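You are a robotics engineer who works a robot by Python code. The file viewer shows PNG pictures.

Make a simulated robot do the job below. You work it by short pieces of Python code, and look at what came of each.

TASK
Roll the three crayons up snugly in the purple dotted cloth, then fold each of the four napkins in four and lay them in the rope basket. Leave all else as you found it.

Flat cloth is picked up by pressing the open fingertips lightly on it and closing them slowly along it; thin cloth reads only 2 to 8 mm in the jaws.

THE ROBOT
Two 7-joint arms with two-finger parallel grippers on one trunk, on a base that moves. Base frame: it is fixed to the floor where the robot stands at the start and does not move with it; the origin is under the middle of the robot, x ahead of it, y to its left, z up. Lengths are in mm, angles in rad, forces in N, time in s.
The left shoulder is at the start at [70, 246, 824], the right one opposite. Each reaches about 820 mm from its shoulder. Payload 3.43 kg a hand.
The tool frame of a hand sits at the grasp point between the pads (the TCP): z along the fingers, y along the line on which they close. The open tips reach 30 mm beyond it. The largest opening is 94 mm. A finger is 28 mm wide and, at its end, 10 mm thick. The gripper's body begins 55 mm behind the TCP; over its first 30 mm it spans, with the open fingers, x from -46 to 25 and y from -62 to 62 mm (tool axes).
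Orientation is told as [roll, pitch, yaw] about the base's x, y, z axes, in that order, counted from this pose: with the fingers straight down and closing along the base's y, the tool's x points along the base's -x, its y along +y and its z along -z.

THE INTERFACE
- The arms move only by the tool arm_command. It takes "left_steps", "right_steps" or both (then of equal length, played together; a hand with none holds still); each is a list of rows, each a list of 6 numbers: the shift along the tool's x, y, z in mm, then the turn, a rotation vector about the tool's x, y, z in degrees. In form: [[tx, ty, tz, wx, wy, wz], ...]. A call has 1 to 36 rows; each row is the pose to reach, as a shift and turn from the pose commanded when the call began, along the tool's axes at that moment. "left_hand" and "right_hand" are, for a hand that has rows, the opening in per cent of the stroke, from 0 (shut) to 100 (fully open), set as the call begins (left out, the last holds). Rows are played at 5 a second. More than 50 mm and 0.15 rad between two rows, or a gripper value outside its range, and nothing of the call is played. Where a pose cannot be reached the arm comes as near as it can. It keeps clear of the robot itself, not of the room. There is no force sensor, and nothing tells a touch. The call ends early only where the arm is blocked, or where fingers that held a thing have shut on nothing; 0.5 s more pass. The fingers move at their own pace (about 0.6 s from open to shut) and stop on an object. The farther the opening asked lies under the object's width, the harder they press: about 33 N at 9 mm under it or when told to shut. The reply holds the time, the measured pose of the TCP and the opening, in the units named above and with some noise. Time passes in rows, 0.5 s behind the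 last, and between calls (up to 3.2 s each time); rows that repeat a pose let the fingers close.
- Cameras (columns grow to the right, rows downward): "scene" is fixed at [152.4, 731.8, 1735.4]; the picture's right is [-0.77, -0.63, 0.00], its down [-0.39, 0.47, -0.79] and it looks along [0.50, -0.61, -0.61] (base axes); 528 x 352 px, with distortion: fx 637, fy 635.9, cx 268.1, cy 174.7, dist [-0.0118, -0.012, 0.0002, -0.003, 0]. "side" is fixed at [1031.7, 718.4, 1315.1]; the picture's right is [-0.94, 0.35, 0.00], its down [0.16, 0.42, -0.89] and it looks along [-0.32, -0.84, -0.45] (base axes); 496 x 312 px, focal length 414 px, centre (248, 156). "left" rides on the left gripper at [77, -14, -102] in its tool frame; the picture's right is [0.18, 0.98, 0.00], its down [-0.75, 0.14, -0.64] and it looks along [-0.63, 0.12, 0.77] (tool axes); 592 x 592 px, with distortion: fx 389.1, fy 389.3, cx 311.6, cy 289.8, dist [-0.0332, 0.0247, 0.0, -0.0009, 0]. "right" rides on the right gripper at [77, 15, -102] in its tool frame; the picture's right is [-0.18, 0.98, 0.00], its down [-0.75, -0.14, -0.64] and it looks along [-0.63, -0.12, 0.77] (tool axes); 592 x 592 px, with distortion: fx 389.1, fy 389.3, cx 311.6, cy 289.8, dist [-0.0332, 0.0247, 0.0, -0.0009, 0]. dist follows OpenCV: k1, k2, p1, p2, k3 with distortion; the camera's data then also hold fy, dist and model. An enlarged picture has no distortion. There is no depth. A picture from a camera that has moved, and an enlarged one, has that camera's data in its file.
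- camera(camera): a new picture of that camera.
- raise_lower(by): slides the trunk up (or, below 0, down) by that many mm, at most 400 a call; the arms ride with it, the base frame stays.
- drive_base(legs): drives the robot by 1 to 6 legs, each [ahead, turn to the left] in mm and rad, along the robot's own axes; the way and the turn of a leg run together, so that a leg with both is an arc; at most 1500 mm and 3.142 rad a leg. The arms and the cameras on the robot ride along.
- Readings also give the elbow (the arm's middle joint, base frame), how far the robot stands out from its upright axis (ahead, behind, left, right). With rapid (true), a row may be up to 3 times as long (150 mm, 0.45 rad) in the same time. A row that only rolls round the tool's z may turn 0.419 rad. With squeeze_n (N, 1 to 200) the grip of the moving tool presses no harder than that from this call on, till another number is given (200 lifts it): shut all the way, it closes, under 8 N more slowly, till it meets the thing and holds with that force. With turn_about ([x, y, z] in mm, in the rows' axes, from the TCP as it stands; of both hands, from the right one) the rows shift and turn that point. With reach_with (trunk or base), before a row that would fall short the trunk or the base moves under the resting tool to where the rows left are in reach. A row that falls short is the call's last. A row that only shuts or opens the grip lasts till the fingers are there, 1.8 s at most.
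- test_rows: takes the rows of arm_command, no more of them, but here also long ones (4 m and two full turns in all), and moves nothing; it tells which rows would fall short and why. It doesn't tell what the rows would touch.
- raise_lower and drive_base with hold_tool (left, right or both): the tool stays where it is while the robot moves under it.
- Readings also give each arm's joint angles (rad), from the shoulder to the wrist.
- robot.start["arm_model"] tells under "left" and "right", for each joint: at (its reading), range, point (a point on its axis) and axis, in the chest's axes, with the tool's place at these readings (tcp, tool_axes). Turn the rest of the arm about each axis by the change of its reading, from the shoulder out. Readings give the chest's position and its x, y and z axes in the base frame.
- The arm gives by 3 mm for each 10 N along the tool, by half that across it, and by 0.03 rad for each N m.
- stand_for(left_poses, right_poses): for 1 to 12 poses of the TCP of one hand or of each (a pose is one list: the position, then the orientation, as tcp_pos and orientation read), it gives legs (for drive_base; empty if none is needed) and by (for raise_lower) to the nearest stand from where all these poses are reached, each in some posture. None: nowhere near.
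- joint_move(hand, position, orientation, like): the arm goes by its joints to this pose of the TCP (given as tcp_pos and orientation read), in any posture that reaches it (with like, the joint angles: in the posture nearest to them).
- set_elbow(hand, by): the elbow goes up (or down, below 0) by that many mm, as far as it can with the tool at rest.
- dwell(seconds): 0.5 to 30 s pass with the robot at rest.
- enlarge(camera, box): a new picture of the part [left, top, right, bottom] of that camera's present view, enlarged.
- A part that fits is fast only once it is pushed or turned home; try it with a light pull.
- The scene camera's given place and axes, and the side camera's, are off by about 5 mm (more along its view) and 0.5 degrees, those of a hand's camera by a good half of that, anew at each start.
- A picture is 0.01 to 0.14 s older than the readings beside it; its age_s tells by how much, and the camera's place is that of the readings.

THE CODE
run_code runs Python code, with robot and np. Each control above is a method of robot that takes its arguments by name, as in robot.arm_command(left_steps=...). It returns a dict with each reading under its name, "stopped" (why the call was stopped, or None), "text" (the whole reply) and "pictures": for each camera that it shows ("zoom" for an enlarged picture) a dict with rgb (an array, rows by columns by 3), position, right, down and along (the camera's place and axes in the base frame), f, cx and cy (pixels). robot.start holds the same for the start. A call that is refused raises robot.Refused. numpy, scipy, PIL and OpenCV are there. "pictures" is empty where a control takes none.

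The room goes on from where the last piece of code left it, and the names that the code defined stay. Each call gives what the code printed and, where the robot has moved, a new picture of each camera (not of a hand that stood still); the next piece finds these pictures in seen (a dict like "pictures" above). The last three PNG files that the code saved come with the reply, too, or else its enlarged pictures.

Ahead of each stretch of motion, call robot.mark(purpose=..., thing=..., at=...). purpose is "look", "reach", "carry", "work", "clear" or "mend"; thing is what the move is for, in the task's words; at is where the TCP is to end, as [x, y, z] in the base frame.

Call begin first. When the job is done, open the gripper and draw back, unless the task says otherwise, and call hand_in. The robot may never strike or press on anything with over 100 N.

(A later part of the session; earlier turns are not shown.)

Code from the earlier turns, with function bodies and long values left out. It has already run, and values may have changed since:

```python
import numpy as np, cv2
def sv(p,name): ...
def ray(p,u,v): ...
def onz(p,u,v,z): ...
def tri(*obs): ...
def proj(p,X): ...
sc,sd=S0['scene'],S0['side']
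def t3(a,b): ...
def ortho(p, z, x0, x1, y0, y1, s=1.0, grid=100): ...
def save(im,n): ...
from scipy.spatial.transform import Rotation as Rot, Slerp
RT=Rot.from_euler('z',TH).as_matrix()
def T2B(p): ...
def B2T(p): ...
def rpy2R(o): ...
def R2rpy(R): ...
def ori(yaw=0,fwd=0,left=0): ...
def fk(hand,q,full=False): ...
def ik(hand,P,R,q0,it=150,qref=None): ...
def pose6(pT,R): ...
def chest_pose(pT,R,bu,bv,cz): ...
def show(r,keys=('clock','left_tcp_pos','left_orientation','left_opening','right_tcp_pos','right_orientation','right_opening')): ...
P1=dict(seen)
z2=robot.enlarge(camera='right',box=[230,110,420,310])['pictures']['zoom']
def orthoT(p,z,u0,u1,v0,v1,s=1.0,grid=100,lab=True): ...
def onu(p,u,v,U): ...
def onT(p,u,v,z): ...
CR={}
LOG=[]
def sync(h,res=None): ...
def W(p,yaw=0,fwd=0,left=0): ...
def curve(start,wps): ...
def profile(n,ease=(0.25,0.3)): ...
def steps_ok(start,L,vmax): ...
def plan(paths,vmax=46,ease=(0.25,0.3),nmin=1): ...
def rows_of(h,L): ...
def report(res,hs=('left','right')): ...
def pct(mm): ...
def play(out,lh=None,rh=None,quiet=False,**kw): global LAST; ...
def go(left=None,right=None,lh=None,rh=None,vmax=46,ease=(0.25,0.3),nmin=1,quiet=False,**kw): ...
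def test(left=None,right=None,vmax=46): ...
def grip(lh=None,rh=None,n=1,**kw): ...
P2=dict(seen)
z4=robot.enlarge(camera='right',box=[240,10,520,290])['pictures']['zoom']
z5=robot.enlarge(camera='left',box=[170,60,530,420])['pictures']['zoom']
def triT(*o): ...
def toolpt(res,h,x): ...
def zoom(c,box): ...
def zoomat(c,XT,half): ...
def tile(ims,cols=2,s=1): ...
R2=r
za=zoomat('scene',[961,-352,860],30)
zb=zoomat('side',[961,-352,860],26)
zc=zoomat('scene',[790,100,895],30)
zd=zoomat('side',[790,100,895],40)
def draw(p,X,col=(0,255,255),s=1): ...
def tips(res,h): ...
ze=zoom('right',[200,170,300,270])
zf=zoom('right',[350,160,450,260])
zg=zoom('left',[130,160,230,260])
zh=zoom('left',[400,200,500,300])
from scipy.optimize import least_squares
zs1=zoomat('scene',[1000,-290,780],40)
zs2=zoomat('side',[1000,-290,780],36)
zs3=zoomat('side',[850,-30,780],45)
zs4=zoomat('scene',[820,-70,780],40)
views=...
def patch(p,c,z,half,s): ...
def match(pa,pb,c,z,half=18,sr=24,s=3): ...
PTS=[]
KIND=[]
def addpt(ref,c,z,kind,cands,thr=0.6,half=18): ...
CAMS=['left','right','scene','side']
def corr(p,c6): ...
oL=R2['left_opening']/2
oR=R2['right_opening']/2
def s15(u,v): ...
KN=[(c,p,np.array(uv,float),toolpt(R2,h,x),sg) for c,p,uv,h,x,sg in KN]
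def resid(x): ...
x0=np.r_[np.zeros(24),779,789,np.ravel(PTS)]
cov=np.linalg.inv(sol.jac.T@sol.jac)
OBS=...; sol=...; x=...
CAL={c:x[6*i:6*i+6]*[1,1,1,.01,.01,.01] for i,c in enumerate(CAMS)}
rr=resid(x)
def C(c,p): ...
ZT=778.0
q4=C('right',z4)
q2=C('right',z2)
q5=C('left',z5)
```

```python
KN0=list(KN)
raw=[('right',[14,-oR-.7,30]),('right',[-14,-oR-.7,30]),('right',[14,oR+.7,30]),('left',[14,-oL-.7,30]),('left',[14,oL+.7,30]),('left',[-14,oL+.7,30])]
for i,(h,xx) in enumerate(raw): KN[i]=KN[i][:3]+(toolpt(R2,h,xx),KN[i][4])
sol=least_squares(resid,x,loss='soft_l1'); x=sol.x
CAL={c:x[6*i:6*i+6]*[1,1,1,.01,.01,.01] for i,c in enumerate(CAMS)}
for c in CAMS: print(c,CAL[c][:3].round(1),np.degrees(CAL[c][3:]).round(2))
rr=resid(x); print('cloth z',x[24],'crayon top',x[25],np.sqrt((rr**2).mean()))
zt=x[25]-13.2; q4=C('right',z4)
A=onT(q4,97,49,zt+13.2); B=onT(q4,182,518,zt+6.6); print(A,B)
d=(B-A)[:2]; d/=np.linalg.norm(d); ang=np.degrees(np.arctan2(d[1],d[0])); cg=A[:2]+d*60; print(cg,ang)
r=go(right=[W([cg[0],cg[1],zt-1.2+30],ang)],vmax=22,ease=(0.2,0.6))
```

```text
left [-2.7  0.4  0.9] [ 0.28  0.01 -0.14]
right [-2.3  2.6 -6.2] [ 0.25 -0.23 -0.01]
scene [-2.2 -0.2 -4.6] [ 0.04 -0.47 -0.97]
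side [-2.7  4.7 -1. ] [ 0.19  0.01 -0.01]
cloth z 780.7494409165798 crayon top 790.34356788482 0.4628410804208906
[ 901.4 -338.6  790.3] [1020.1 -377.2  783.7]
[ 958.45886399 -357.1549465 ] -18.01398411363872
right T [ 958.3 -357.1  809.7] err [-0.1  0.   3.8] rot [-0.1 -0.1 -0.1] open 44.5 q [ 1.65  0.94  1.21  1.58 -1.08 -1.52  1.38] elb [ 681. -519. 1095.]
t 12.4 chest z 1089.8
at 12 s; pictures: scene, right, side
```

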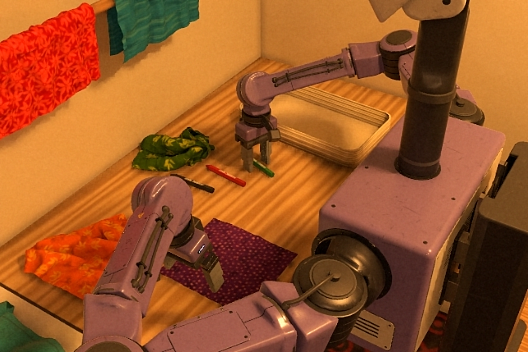

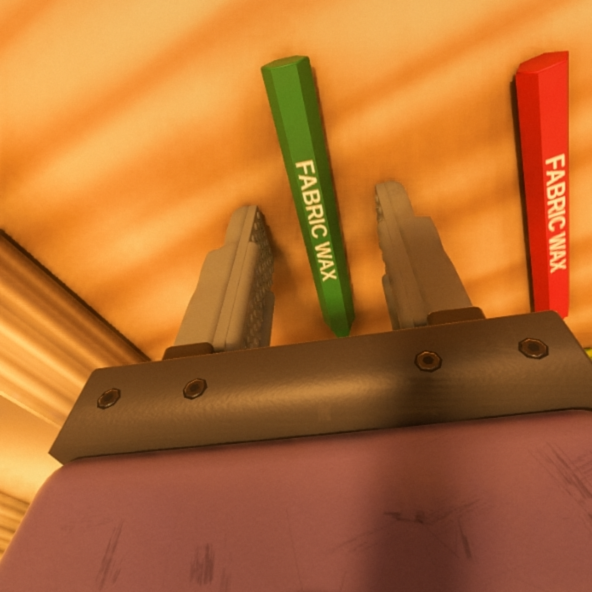

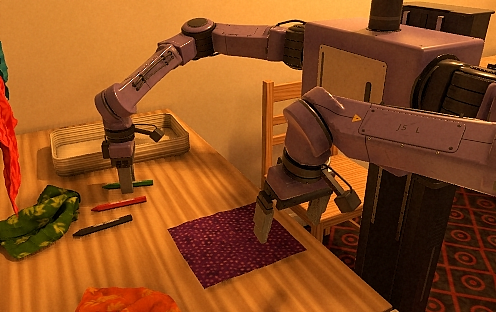

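```python
ZT=779.8
z6=zoom('right',[240,30,560,350])
r=go(right=[W([cg[0],cg[1],ZT+32.2],ang)],rh=0,nmin=3,squeeze_n=12)
r=grip(rh=0)
print('width',r['right_opening'])
if 11<r['right_opening']<18:
    robot.mark(purpose='carry',thing='green crayon',at=T2B([795,-41.5,815]).tolist())
    r=go(right=[W([950,-345,850],ang+6),W([870,-190,868],36),W([797,-46,842],88),W([795,-41.5,ZT+35],90)])
```

```text
right T [ 958.5 -357.3  812. ] err [ 0.1 -0.1  0. ] rot [-0.1  0.  -0.1] open 28.9 q [ 1.66  0.94  1.2   1.58 -1.07 -1.52  1.38] elb [ 680. -520. 1097.]
t 13.6 chest z 1089.6
right T [ 958.7 -357.5  811.8] err [ 0.2 -0.3 -0.2] rot [-0.1  0.  -0.1] open 14.8 q [ 1.66  0.94  1.2   1.58 -1.07 -1.52  1.38] elb [ 681. -519. 1097.]
t 14.6 chest z 1089.6
width 14.8
right T [794.2 -42.1 814.5] err [-0.8 -0.6 -0.3] rot [-0.1 -0.   0.2] open 14.1 q [ 1.5   0.34  1.39  1.91 -1.19 -1.68  0.52] elb [ 770. -371. 1065.]
t 18.8 chest z 1089.8
at 19 s; pictures: scene, right, side, 043_zoom.png
```

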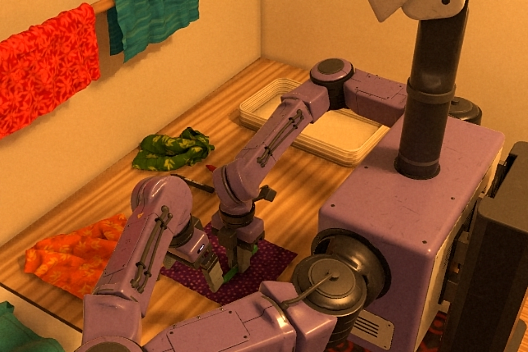

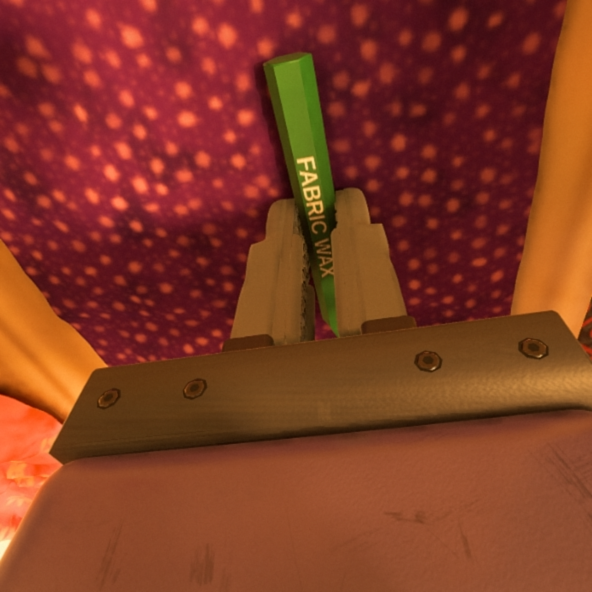

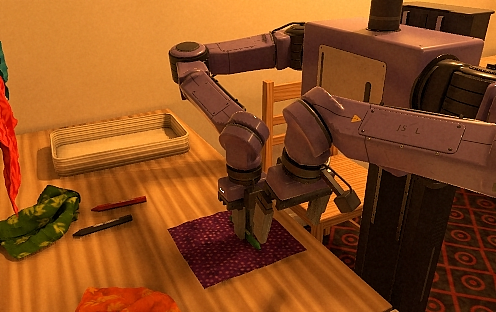

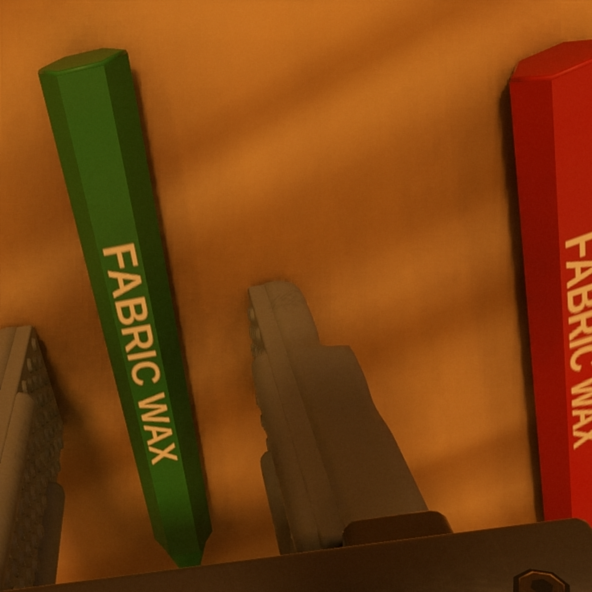

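```python
for k,kd in enumerate(KIND):
    if kd=='top':
        o=[o for o in OBS if o[3]==k and o[1] is z2]
        if not o: continue
        c=onT(C('right',z2),*o[0][2],793); 
        m=match(C('right',z2),C('right',z6),c[:2],793,half=12,sr=8)
        if m and m[1]>0.7: OBS.append(('right',z6,proj(C('right',z6),T2B(m[0]))[0],k)); print(k,c,m)
_res=resid
def resid2(x): return np.r_[_res(x),(x[25]-793.0)/0.25]
sol=least_squares(resid2,x,loss='soft_l1',f_scale=2); x=sol.x
CAL={c:x[6*i:6*i+6]*[1,1,1,.01,.01,.01] for i,c in enumerate(CAMS)}
for c in CAMS: print(c,CAL[c][:3].round(1),np.degrees(CAL[c][3:]).round(2))
rr=resid(x); print('cloth z',x[24],'crayon top',x[25],np.sqrt((rr**2).mean()))
q2=C('right',z2)
for nm,(a,b) in dict(green=((135,80),(125,296)),red=((274,125),(291,331)),black=((395,190),(427,378))).items():
    A=onT(q2,*a,ZT+7); B=onT(q2,*b,ZT+7); d=(B-A)[:2]; d/=np.linalg.norm(d)
    CR[nm]=(A[:2]+60*d,np.degrees(np.arctan2(d[1],d[0]))); print(nm,A,B,CR[nm])
q4=C('right',z4); A=onT(q4,455,55,ZT+10); B=onT(q4,515,503,ZT+6.6); print('red z4',A,B)
robot.mark(purpose='clear',thing='green crayon',at=T2B([795,-45,850]).tolist())
r=grip(rh=34,quiet=True)
c,a=CR['red']
robot.mark(purpose='reach',thing='red crayon',at=T2B([c[0],c[1],812]).tolist())
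r=go(right=[W([796,-44,845],89),W([900,-170,875],42),W([c[0]-2,c[1]+1,850],a+1),W([c[0],c[1],ZT+32.5],a)])
```

```text
12 [ 943.  -352.2  793. ] (array([ 942.40480137, -351.46300859,  793.        ]), 0.9736616611480713)
13 [ 972.  -361.3  793. ] (array([ 971.33832836, -360.47562723,  793.        ]), 0.9515969157218933)
14 [ 981.1 -276.1  793. ] (array([ 980.0572258 , -277.10779247,  793.        ]), 0.7928640842437744)
15 [1011.1 -278.1  793. ] (array([1010.21009502, -279.30415211,  793.        ]), 0.7268872857093811)
left [-2.8  0.2  0.6] [ 0.21  0.01 -0.06]
right [-2.3  2.9 -7.4] [ 0.24 -0.21  0.05]
scene [-2.3  1.  -3.7] [ 0.09 -0.47 -0.87]
side [-2.5  6.5 -0.4] [0.33 0.04 0.07]
cloth z 781.7098993956255 crayon top 792.6801924688117 0.5120534594299291
green [ 899.9 -338.2  786.8] [1020.6 -375.8  786.8] (array([ 957.18482103, -356.04514723]), np.float64(-17.302655274282237))
red [ 936.6 -270.9  786.8] [1062.1 -282.8  786.8] (array([ 996.33207627, -276.56383831]), np.float64(-5.416632052112646))
black [ 984.9 -211.1  786.8] [1110.7 -204.8  786.8] (array([1044.82490256, -208.09899137]), np.float64(2.8669483636761046))
red z4 [ 937.1 -272.   789.8] [1060.7 -284.1  786.4]
right T [ 995.9 -277.2  812.1] err [-0.5 -0.6 -0.2] rot [ 0.1 -0.  -0. ] open 34.2 q [ 1.61  0.68  1.26  1.4  -1.04 -1.54  1.25] elb [ 730. -463. 1091.]
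t 23.4 chest z 1090.5
at 23 s; pictures: scene, right, side
```

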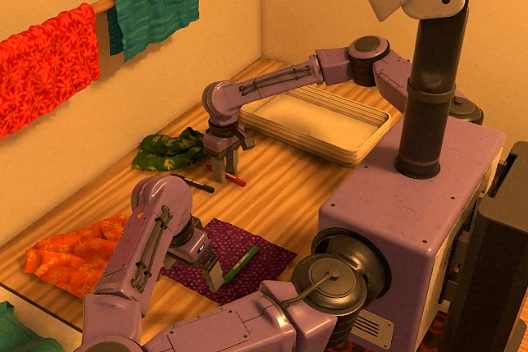

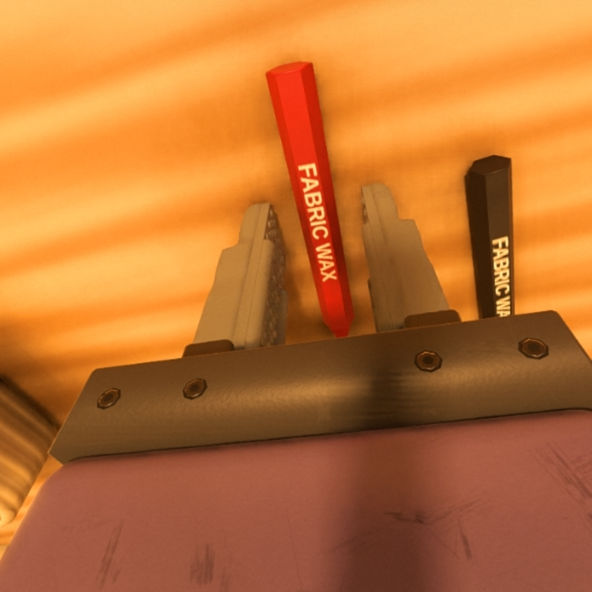

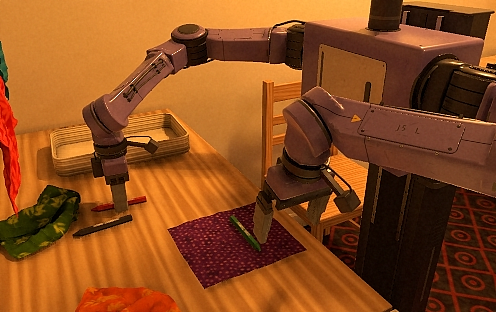

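```python
def cam(c): return C(c,robot.camera(camera=c)['pictures'][c])
def zoomat(c,XT,half):
    p=cam(c); u,v=proj(p,T2B(XT))[0]; H,Wd=p['rgb'].shape[:2]; hx=half*Wd/H
    u=np.clip(u,hx,Wd-hx); v=np.clip(v,half,H-half)
    return C(c,zoom(c,[u-hx,v-half,u+hx,v+half]))
zl=zoomat('left',[795,-38,788],100); zs=zoomat('side',[795,-38,788],30)
save(tile([zl['rgb'],orthoT(zl,789,730,860,-120,40,4.5,grid=10),zs['rgb']],3),'a.png')
print(LOG[-1]['text'])
```

```text
clock: 23.4
left_tcp_pos: [768.7, 213.2, 919.9]
left_orientation: [0.0, -0.265, -1.442]
left_opening: 93.9
left_joint angles: [1.768, 1.197, 1.412, 2.332, -0.932, -1.546, -0.005]
left_elbow: [556.0, 528.0, 1112.0]
right_tcp_pos: [1023.7, -143.7, 812.1]
right_orientation: [0.002, 0.0, 0.037]
right_opening: 34.2
right_joint angles: [1.609, 0.684, 1.264, 1.401, -1.038, -1.541, 1.248]
right_elbow: [785.0, -363.0, 1091.0]
right joints allow a turn about the tool's z of: [2.967, -4.363]
trunk travel left (down, up): [-670.0, 170.0]
robot x, y, heading: [422.2, 0.9, 0.133]
stands out: [640.0, 270.0, 570.0, 480.0]
chest position: [422.2, 0.7, 1090.5]
chest axes: [[0.9916, 0.1297, 0.0], [-0.1297, 0.9916, 0.0001], [0.0, -0.0001, 1.0]]
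at 23 s; pictures: none, as the robot has not moved
```

View /workdir/runs/start0/a.png

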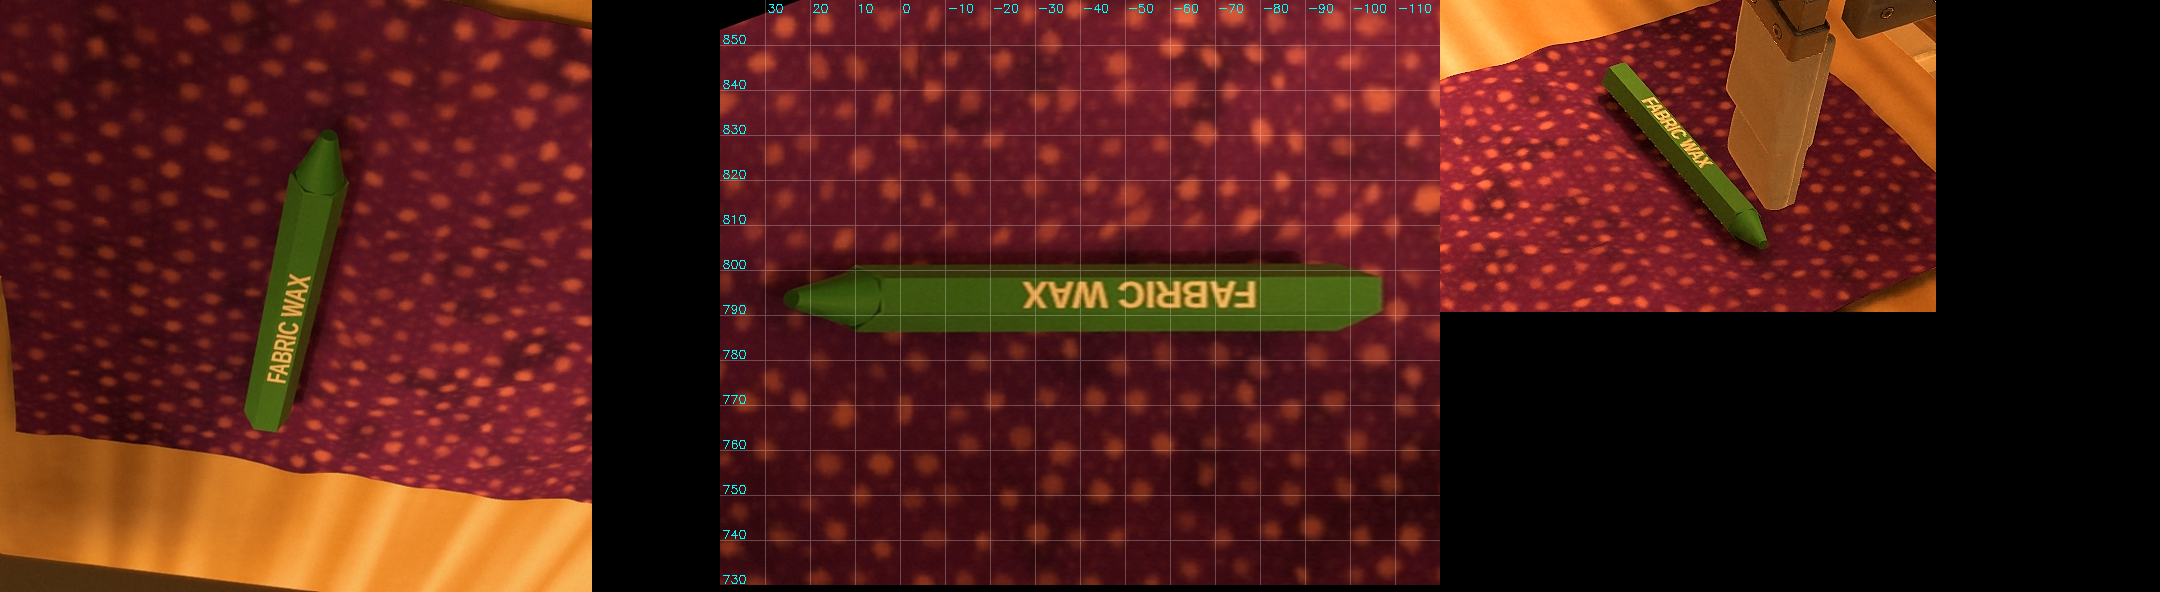

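```python
r=grip(rh=0,squeeze_n=8,quiet=True); print(r['right_opening'])
if r['right_opening']>17: r=grip(rh=0); 
if 11<r['right_opening']<17:
    robot.mark(purpose='carry',thing='red crayon',at=T2B([811.5,-41,826]).tolist())
    r=go(right=[W([c[0]-6,c[1]+6,848],a+4),W([900,-160,870],42),W([813,-45,846],88),W([811.8,-41,ZT+46.3],90)])
    zl=zoomat('left',[803,-38,795],80); sv(zl,'a.png')
```

```text
14.1
right T [811.3 -40.9 826.1] err [-0.5  0.1  0. ] rot [-0.1  0.2 -0. ] open 14.1 q [ 1.52  0.34  1.41  1.86 -1.15 -1.7   0.48] elb [ 770. -370. 1070.]
t 28.8 chest z 1090.6
at 29 s; pictures: scene, right, side, a.png
```

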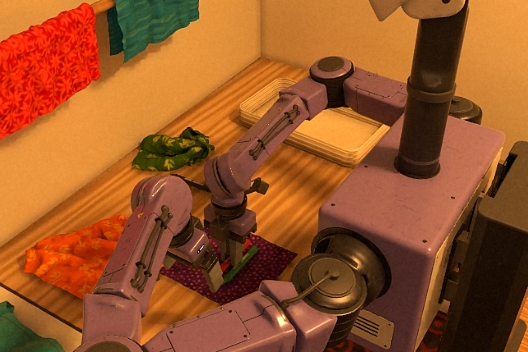

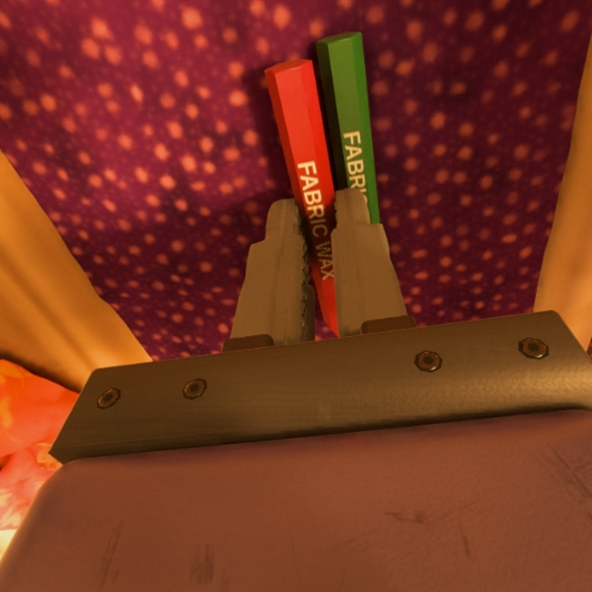

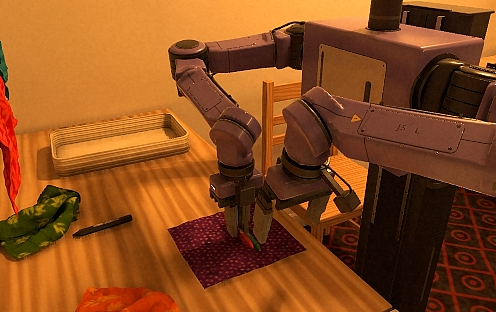

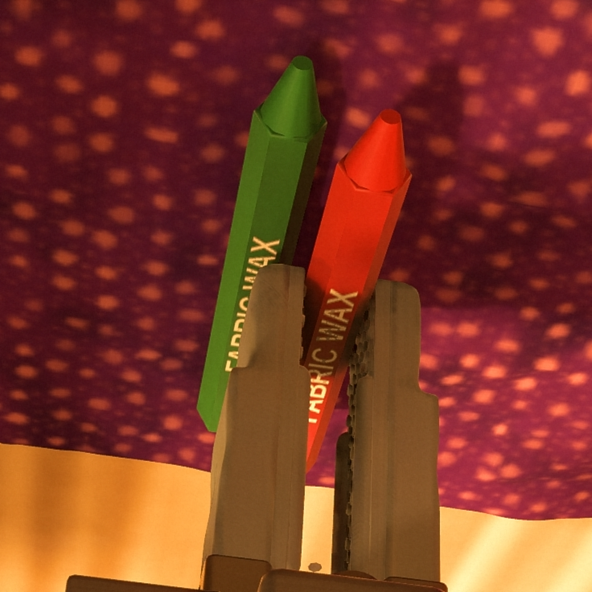

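```python
robot.mark(purpose='clear',thing='red crayon',at=T2B([812,-44,850]).tolist())
r=grip(rh=34,quiet=True,squeeze_n=200)
c,a=CR['black']
robot.mark(purpose='reach',thing='black crayon',at=T2B([c[0],c[1],812]).tolist())
r=go(right=[W([815,-44,850],88),W([930,-130,872],45),W([c[0]-3,c[1]+1,850],a+1),W([c[0],c[1]-0.5,ZT+32.5],a)])
zl=zoomat('left',[800,-38,788],100)
save(tile([zl['rgb'],orthoT(zl,794.7,730,860,-120,40,4.5,grid=10)],2),'a.png')
```

```text
right T [1044.9 -208.5  812.5] err [0.1 0.1 0.2] rot [-0.2 -0.   0.3] open 34.2 q [ 1.55  0.38  1.32  1.04 -0.98 -1.6   1.07] elb [ 767. -382. 1077.]
t 33.3 chest z 1089.7
at 33 s; pictures: scene, right, side, a.png
```

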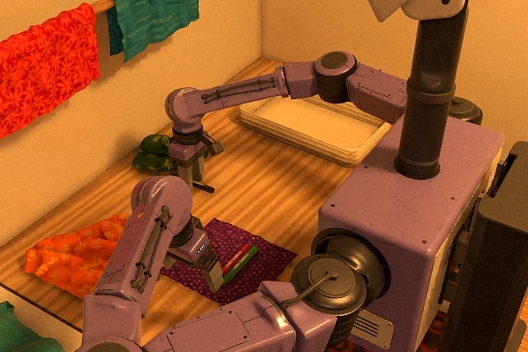

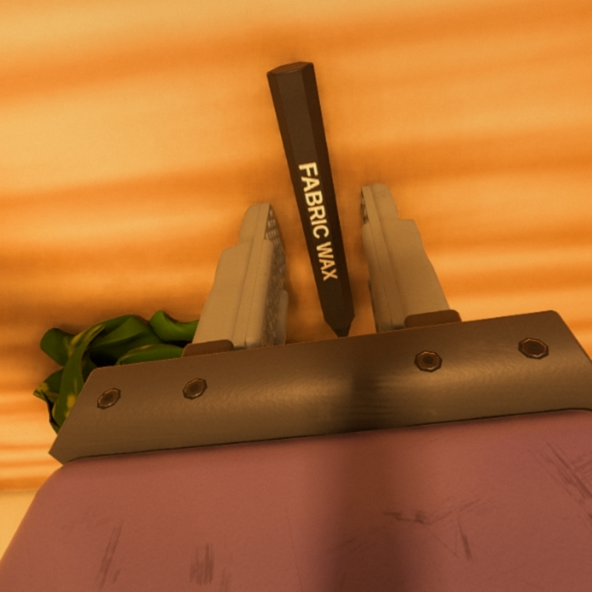

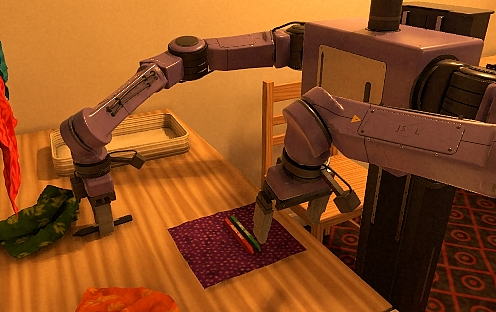

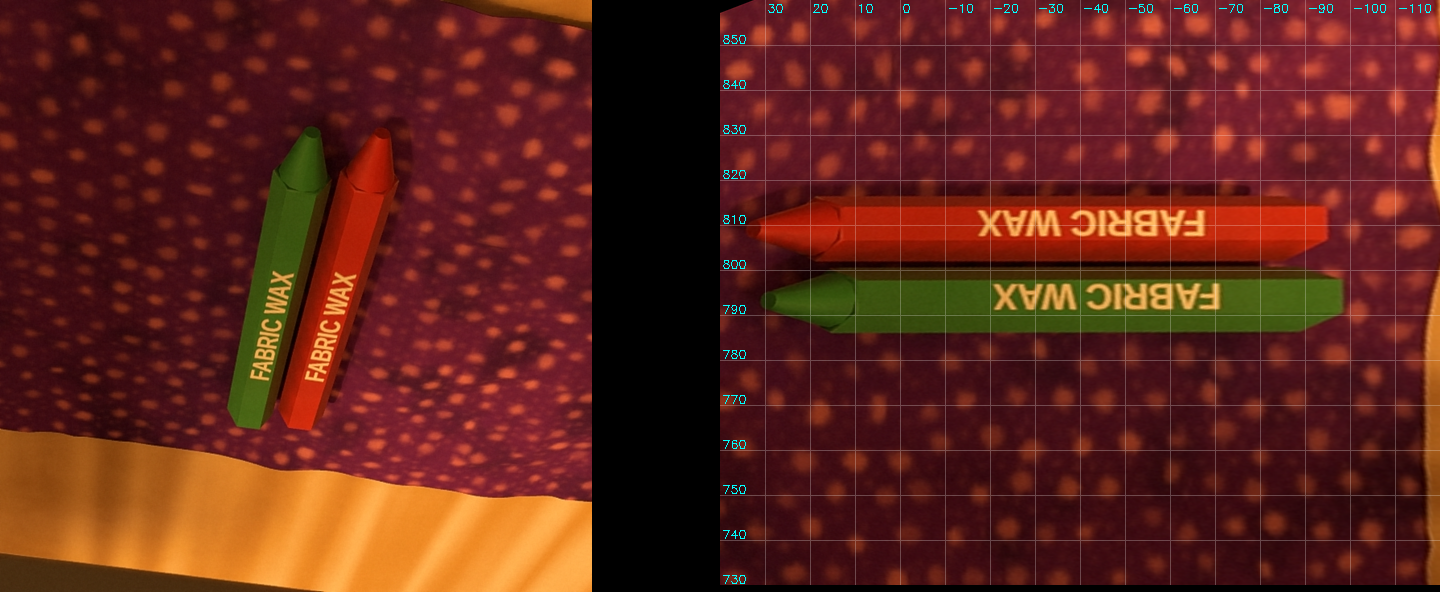

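```python
r=grip(rh=0,squeeze_n=8,quiet=True); print(r['right_opening'])
if r['right_opening']>17: r=grip(rh=0); 
if 11<r['right_opening']<17:
    robot.mark(purpose='carry',thing='black crayon',at=T2B([802,-41,827]).tolist())
    r=go(right=[W([c[0]-8,c[1]+4,848],a+4),W([920,-125,872],46),W([803,-44,850],88),W([802.3,-41,ZT+47],90)],ease=(0.25,0.35))
    zl=zoomat('left',[803,-20,800],70); sv(zl,'a.png')
```

```text
14.1
right T [801.7 -41.3 826.5] err [-0.6 -0.3 -0.3] rot [-0.1  0.  -0.2] open 14.1 q [ 1.52  0.34  1.4   1.89 -1.16 -1.7   0.51] elb [ 770. -371. 1072.]
t 38.4 chest z 1091.8
at 38 s; pictures: scene, right, side, a.png
```

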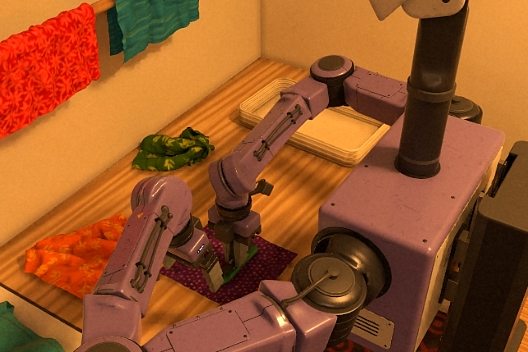

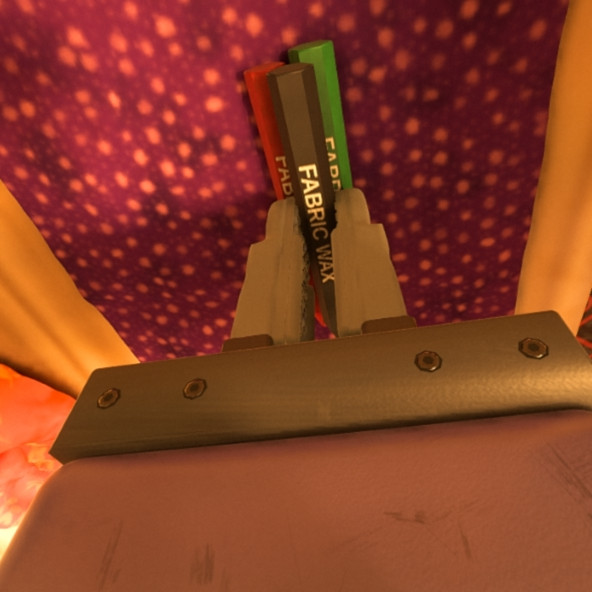

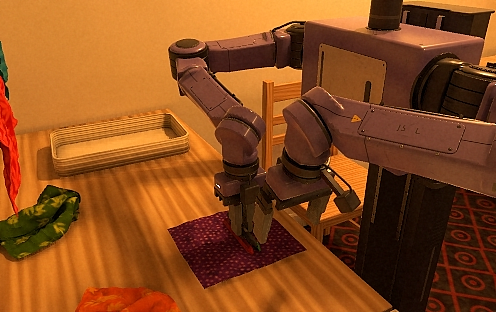

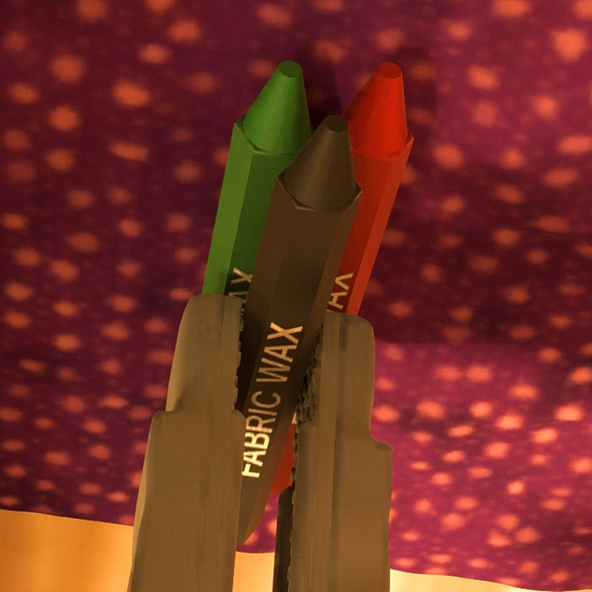

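```python
VC=-38.5
for dv,ln in ((60,0),(60,6),(66,0)):
    test(left=[W([760,VC+dv+25,870],-90,0,8),W([731,VC+dv,835],-90,0,ln),W([731,VC+dv,810],-90,0,ln),W([775,VC+dv,850],-90,15,ln),W([835,VC+dv,830],-90,50,ln),W([870,VC+dv,830],-90,50,ln)],
         right=[W([795,-50,852],90),W([731,VC-dv,835],90,0,-ln),W([731,VC-dv,810],90,0,-ln),W([775,VC-dv,850],90,15,-ln),W([835,VC-dv,830],90,50,-ln),W([870,VC-dv,830],90,50,-ln)])
```

```text
15 rows: every row is in reach
15 rows: every row is in reach
15 rows: every row is in reach
at 38 s; pictures: scene, side
```

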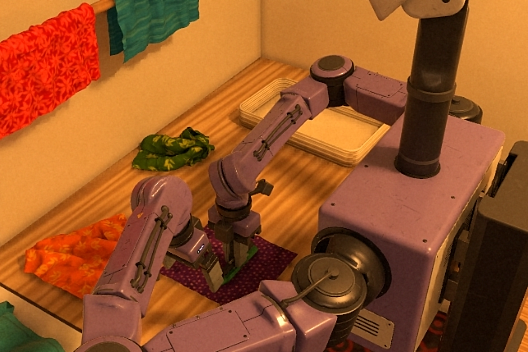

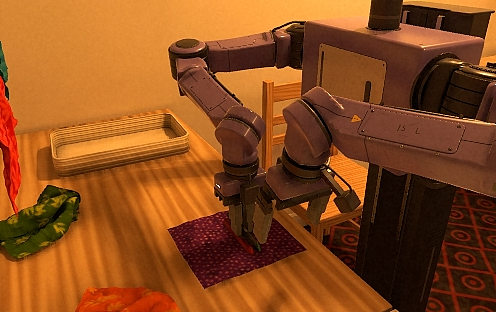

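```python
for dv,ln in ((55,0),(50,0),(45,0),(30,0),(40,10),(30,15)):
    print(dv,ln,end=' ')
    test(left=[W([760,VC+dv+25,870],-90,0,8),W([731,VC+dv,835],-90,0,ln),W([731,VC+dv,810],-90,0,ln)],
         right=[W([795,-70,852],90),W([731,VC-dv,835],90,0,-ln),W([731,VC-dv,810],90,0,-ln)])
save(np.zeros((8,8,3),np.uint8),'a.png')
```

```text
55 0 5 rows: every row is in reach
50 0 5 rows: every row is in reach
45 0 5 rows: left hand would fall short: row 4 (row 4: the arm would meet the other arm; short by 12.0 mm and 0.035 rad; the last pose is in reach with the trunk moved by -50.0 mm; with reach_with the robot looks for a place from which the rows are in reach)
30 0 6 rows: left hand would fall short: row 4, 5, 6 (row 4: the arm would meet the other arm; short by 20.0 mm and 0.035 rad; the last pose is in reach with the trunk moved by -300.0 mm; with reach_with the robot looks for a place from which the rows are in reach)
40 10 5 rows: every row is in reach
30 15 6 rows: every row is in reach
at 38 s; pictures: scene, side, a.png
```

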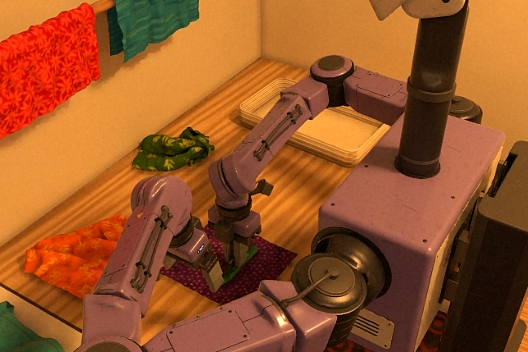

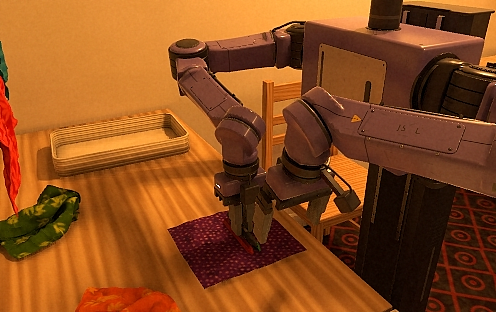

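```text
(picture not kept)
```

```python
robot.mark(purpose='clear',thing='black crayon',at=T2B([800,-45,852]).tolist())
r=grip(rh=32,quiet=True,squeeze_n=200)
dv=58
robot.mark(purpose='reach',thing='purple dotted cloth',at=T2B([731,VC-dv,811]).tolist())
r=go(left=[W([765,VC+dv+45,880],-90,0,9),W([733,VC+dv+4,838],-90,0,1),W([731,VC+dv,ZT+31],-90)],
     right=[W([800,-44,852],90),W([765,-72,856],90),W([733,VC-dv,835],90),W([731,VC-dv,ZT+31],90)],lh=32,vmax=30,ease=(0.2,0.45))
```

```text
left T [731.  20. 811.] err [-0.   0.5  0.2] rot [-0.2 -0.1 -0.1] open 31.5 q [ 1.65  0.64  1.2   2.31 -1.3  -1.53  0.56] elb [ 737.  342. 1098.]
right T [730.5 -97.  810.9] err [-0.5 -0.5  0.1] rot [-0.1  0.  -0.2] open 31.9 q [ 1.53  0.53  1.31  2.24 -1.27 -1.65  0.65] elb [ 752. -425. 1072.]
t 41.1 chest z 1088.7
at 41 s; pictures: scene, right, left, side
```

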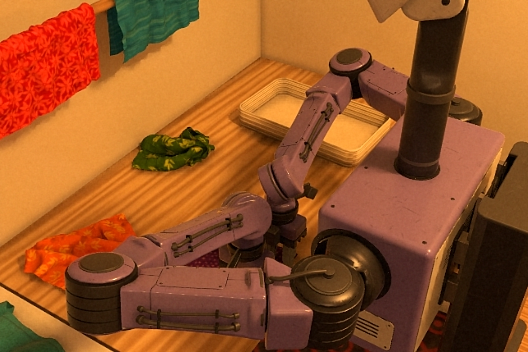

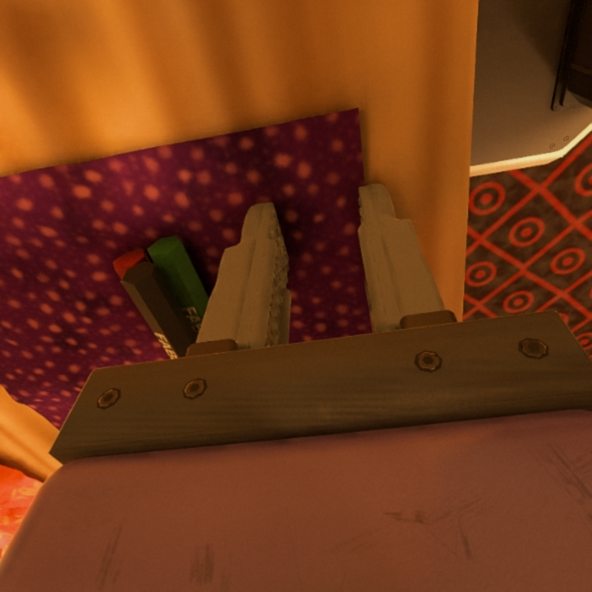

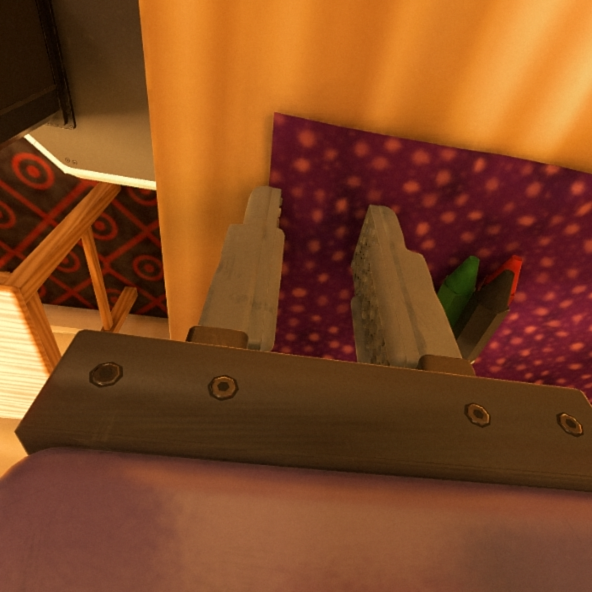

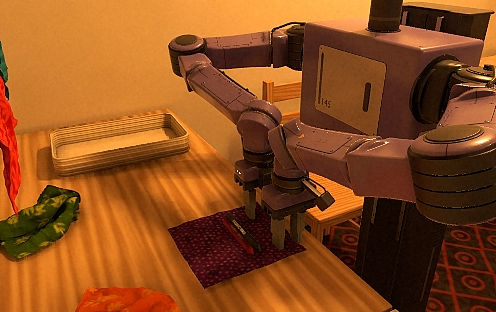

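```python
zr=C('right',zoom('right',[230,90,430,290])); zl=C('left',zoom('left',[220,90,420,290]))
save(tile([zl['rgb'],zr['rgb'],orthoT(zl,781,690,830,-40,80,4,grid=10),orthoT(zr,781,690,830,-160,-40,4,grid=10)],2),'a.png')
```

```text
at 41 s; pictures: a.png
```

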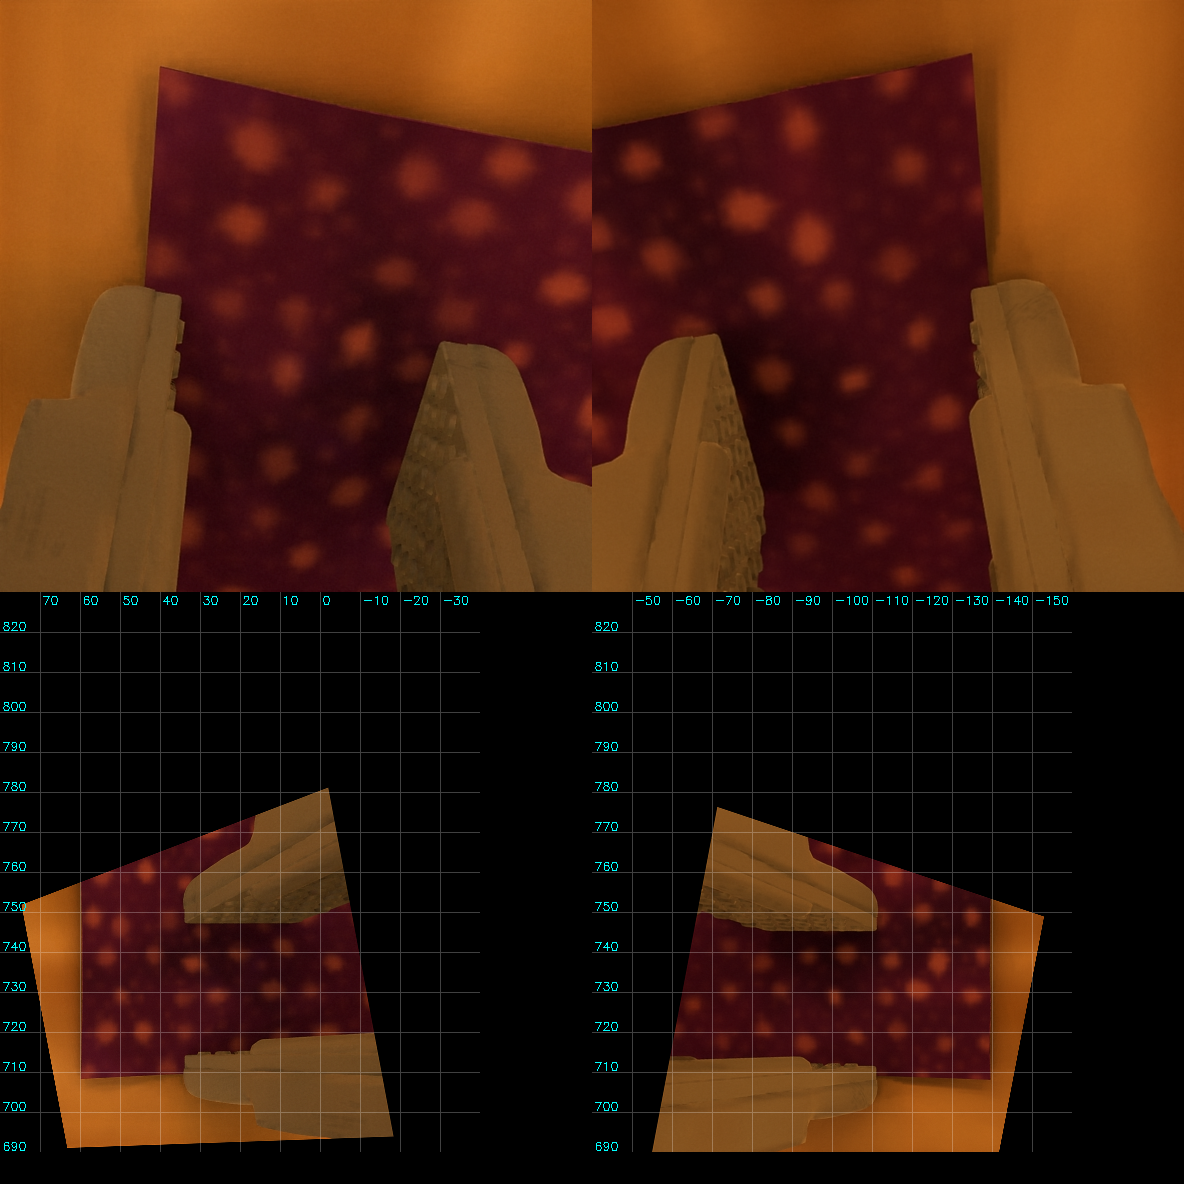

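```python
r=go(left=[W([731.5,VC+dv,ZT+29],-90)],right=[W([732.5,VC-dv,ZT+29],90)])
r=go(left=[W([743,VC+dv,ZT+29],-90)],right=[W([744,VC-dv,ZT+29],90)],lh=0,rh=0,nmin=7,ease=(0.2,0.2),squeeze_n=15)
zr=C('right',zoom('right',[200,60,460,320])); zl=C('left',zoom('left',[190,60,450,320]))
save(tile([zl['rgb'],zr['rgb']],2),'a.png')
```

```text
left T [730.9  19.9 811. ] err [-0.6  0.4  2.2] rot [-0.2 -0.2 -0.1] open 31.5 q [ 1.65  0.64  1.2   2.31 -1.3  -1.53  0.56] elb [ 738.  342. 1098.]
right T [730.9 -97.  810.8] err [-1.6 -0.5  2. ] rot [-0.1 -0.1 -0.2] open 31.9 q [ 1.52  0.54  1.33  2.23 -1.28 -1.66  0.65] elb [ 751. -425. 1068.]
t 41.6 chest z 1089.3
left T [742.2  19.4 811. ] err [-0.8 -0.1  2.2] rot [-0.1 -0.3 -0.1] open 1.9 q [ 1.64  0.64  1.22  2.28 -1.29 -1.55  0.53] elb [ 738.  342. 1095.]
right T [742.7 -96.7 810.8] err [-1.3 -0.2  2. ] rot [ 0.1 -0.1 -0. ] open 1.9 q [ 1.52  0.54  1.33  2.2  -1.27 -1.66  0.61] elb [ 751. -425. 1068.]
t 43.8 chest z 1088.8
at 44 s; pictures: scene, right, left, side, a.png
```

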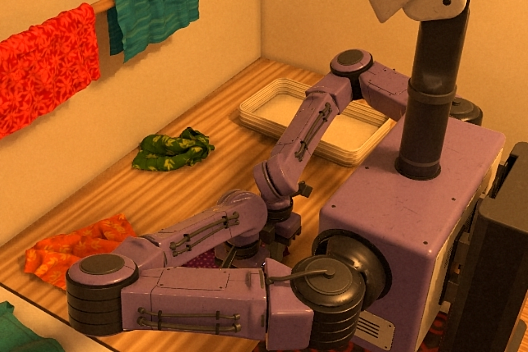

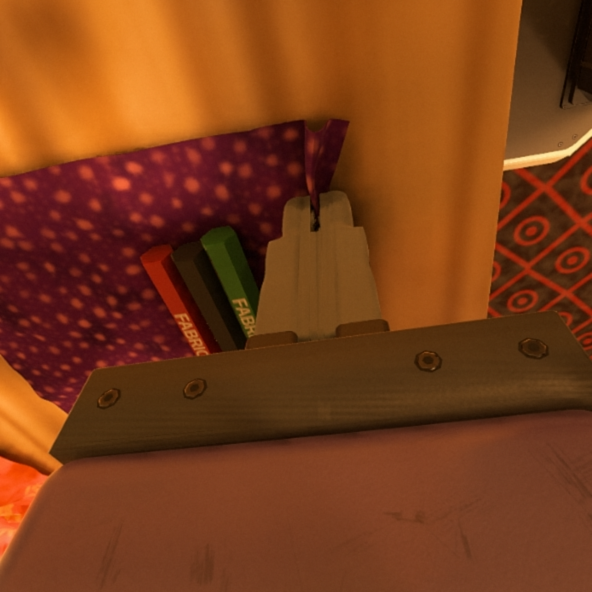

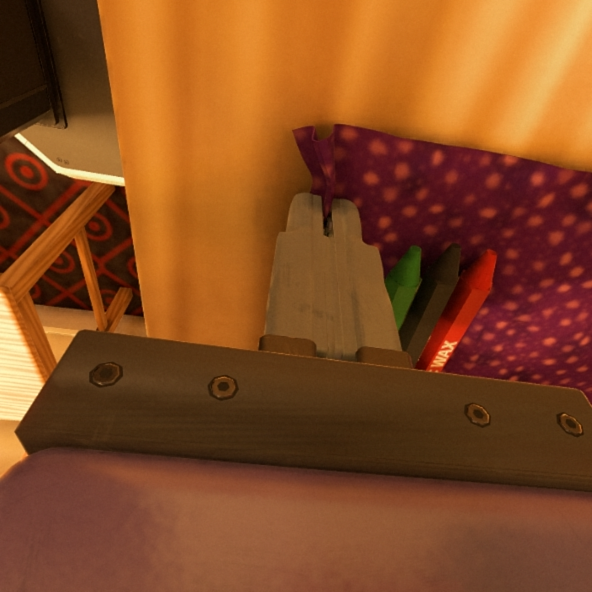

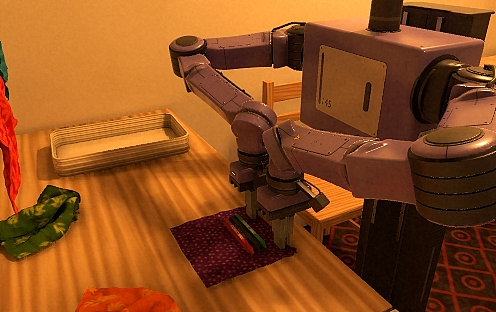

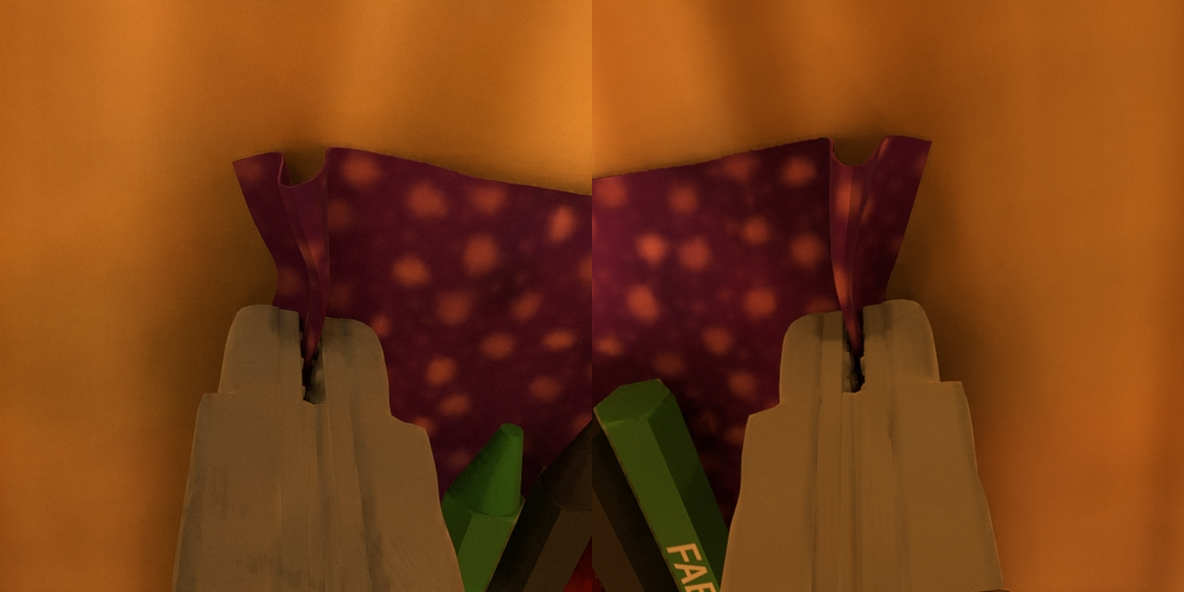

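```python
zr=C('right',zoom('right',[0,100,330,430])); zl=C('left',zoom('left',[290,100,592,402])); zs=zoomat('side',[800,-38,788],38)
save(tile([zl['rgb'],zr['rgb'],orthoT(zl,788,720,860,-60,80,4,grid=10),orthoT(zr,788,720,860,-160,-20,4,grid=10)],2),'a.png')
save(tile([cv2.resize(zs['rgb'],None,fx=1.6,fy=1.6,interpolation=cv2.INTER_CUBIC),orthoT(zs,788,700,950,-170,90,2.6,grid=20)],2),'b.png')
```

```text
at 44 s; pictures: a.png, b.png
```

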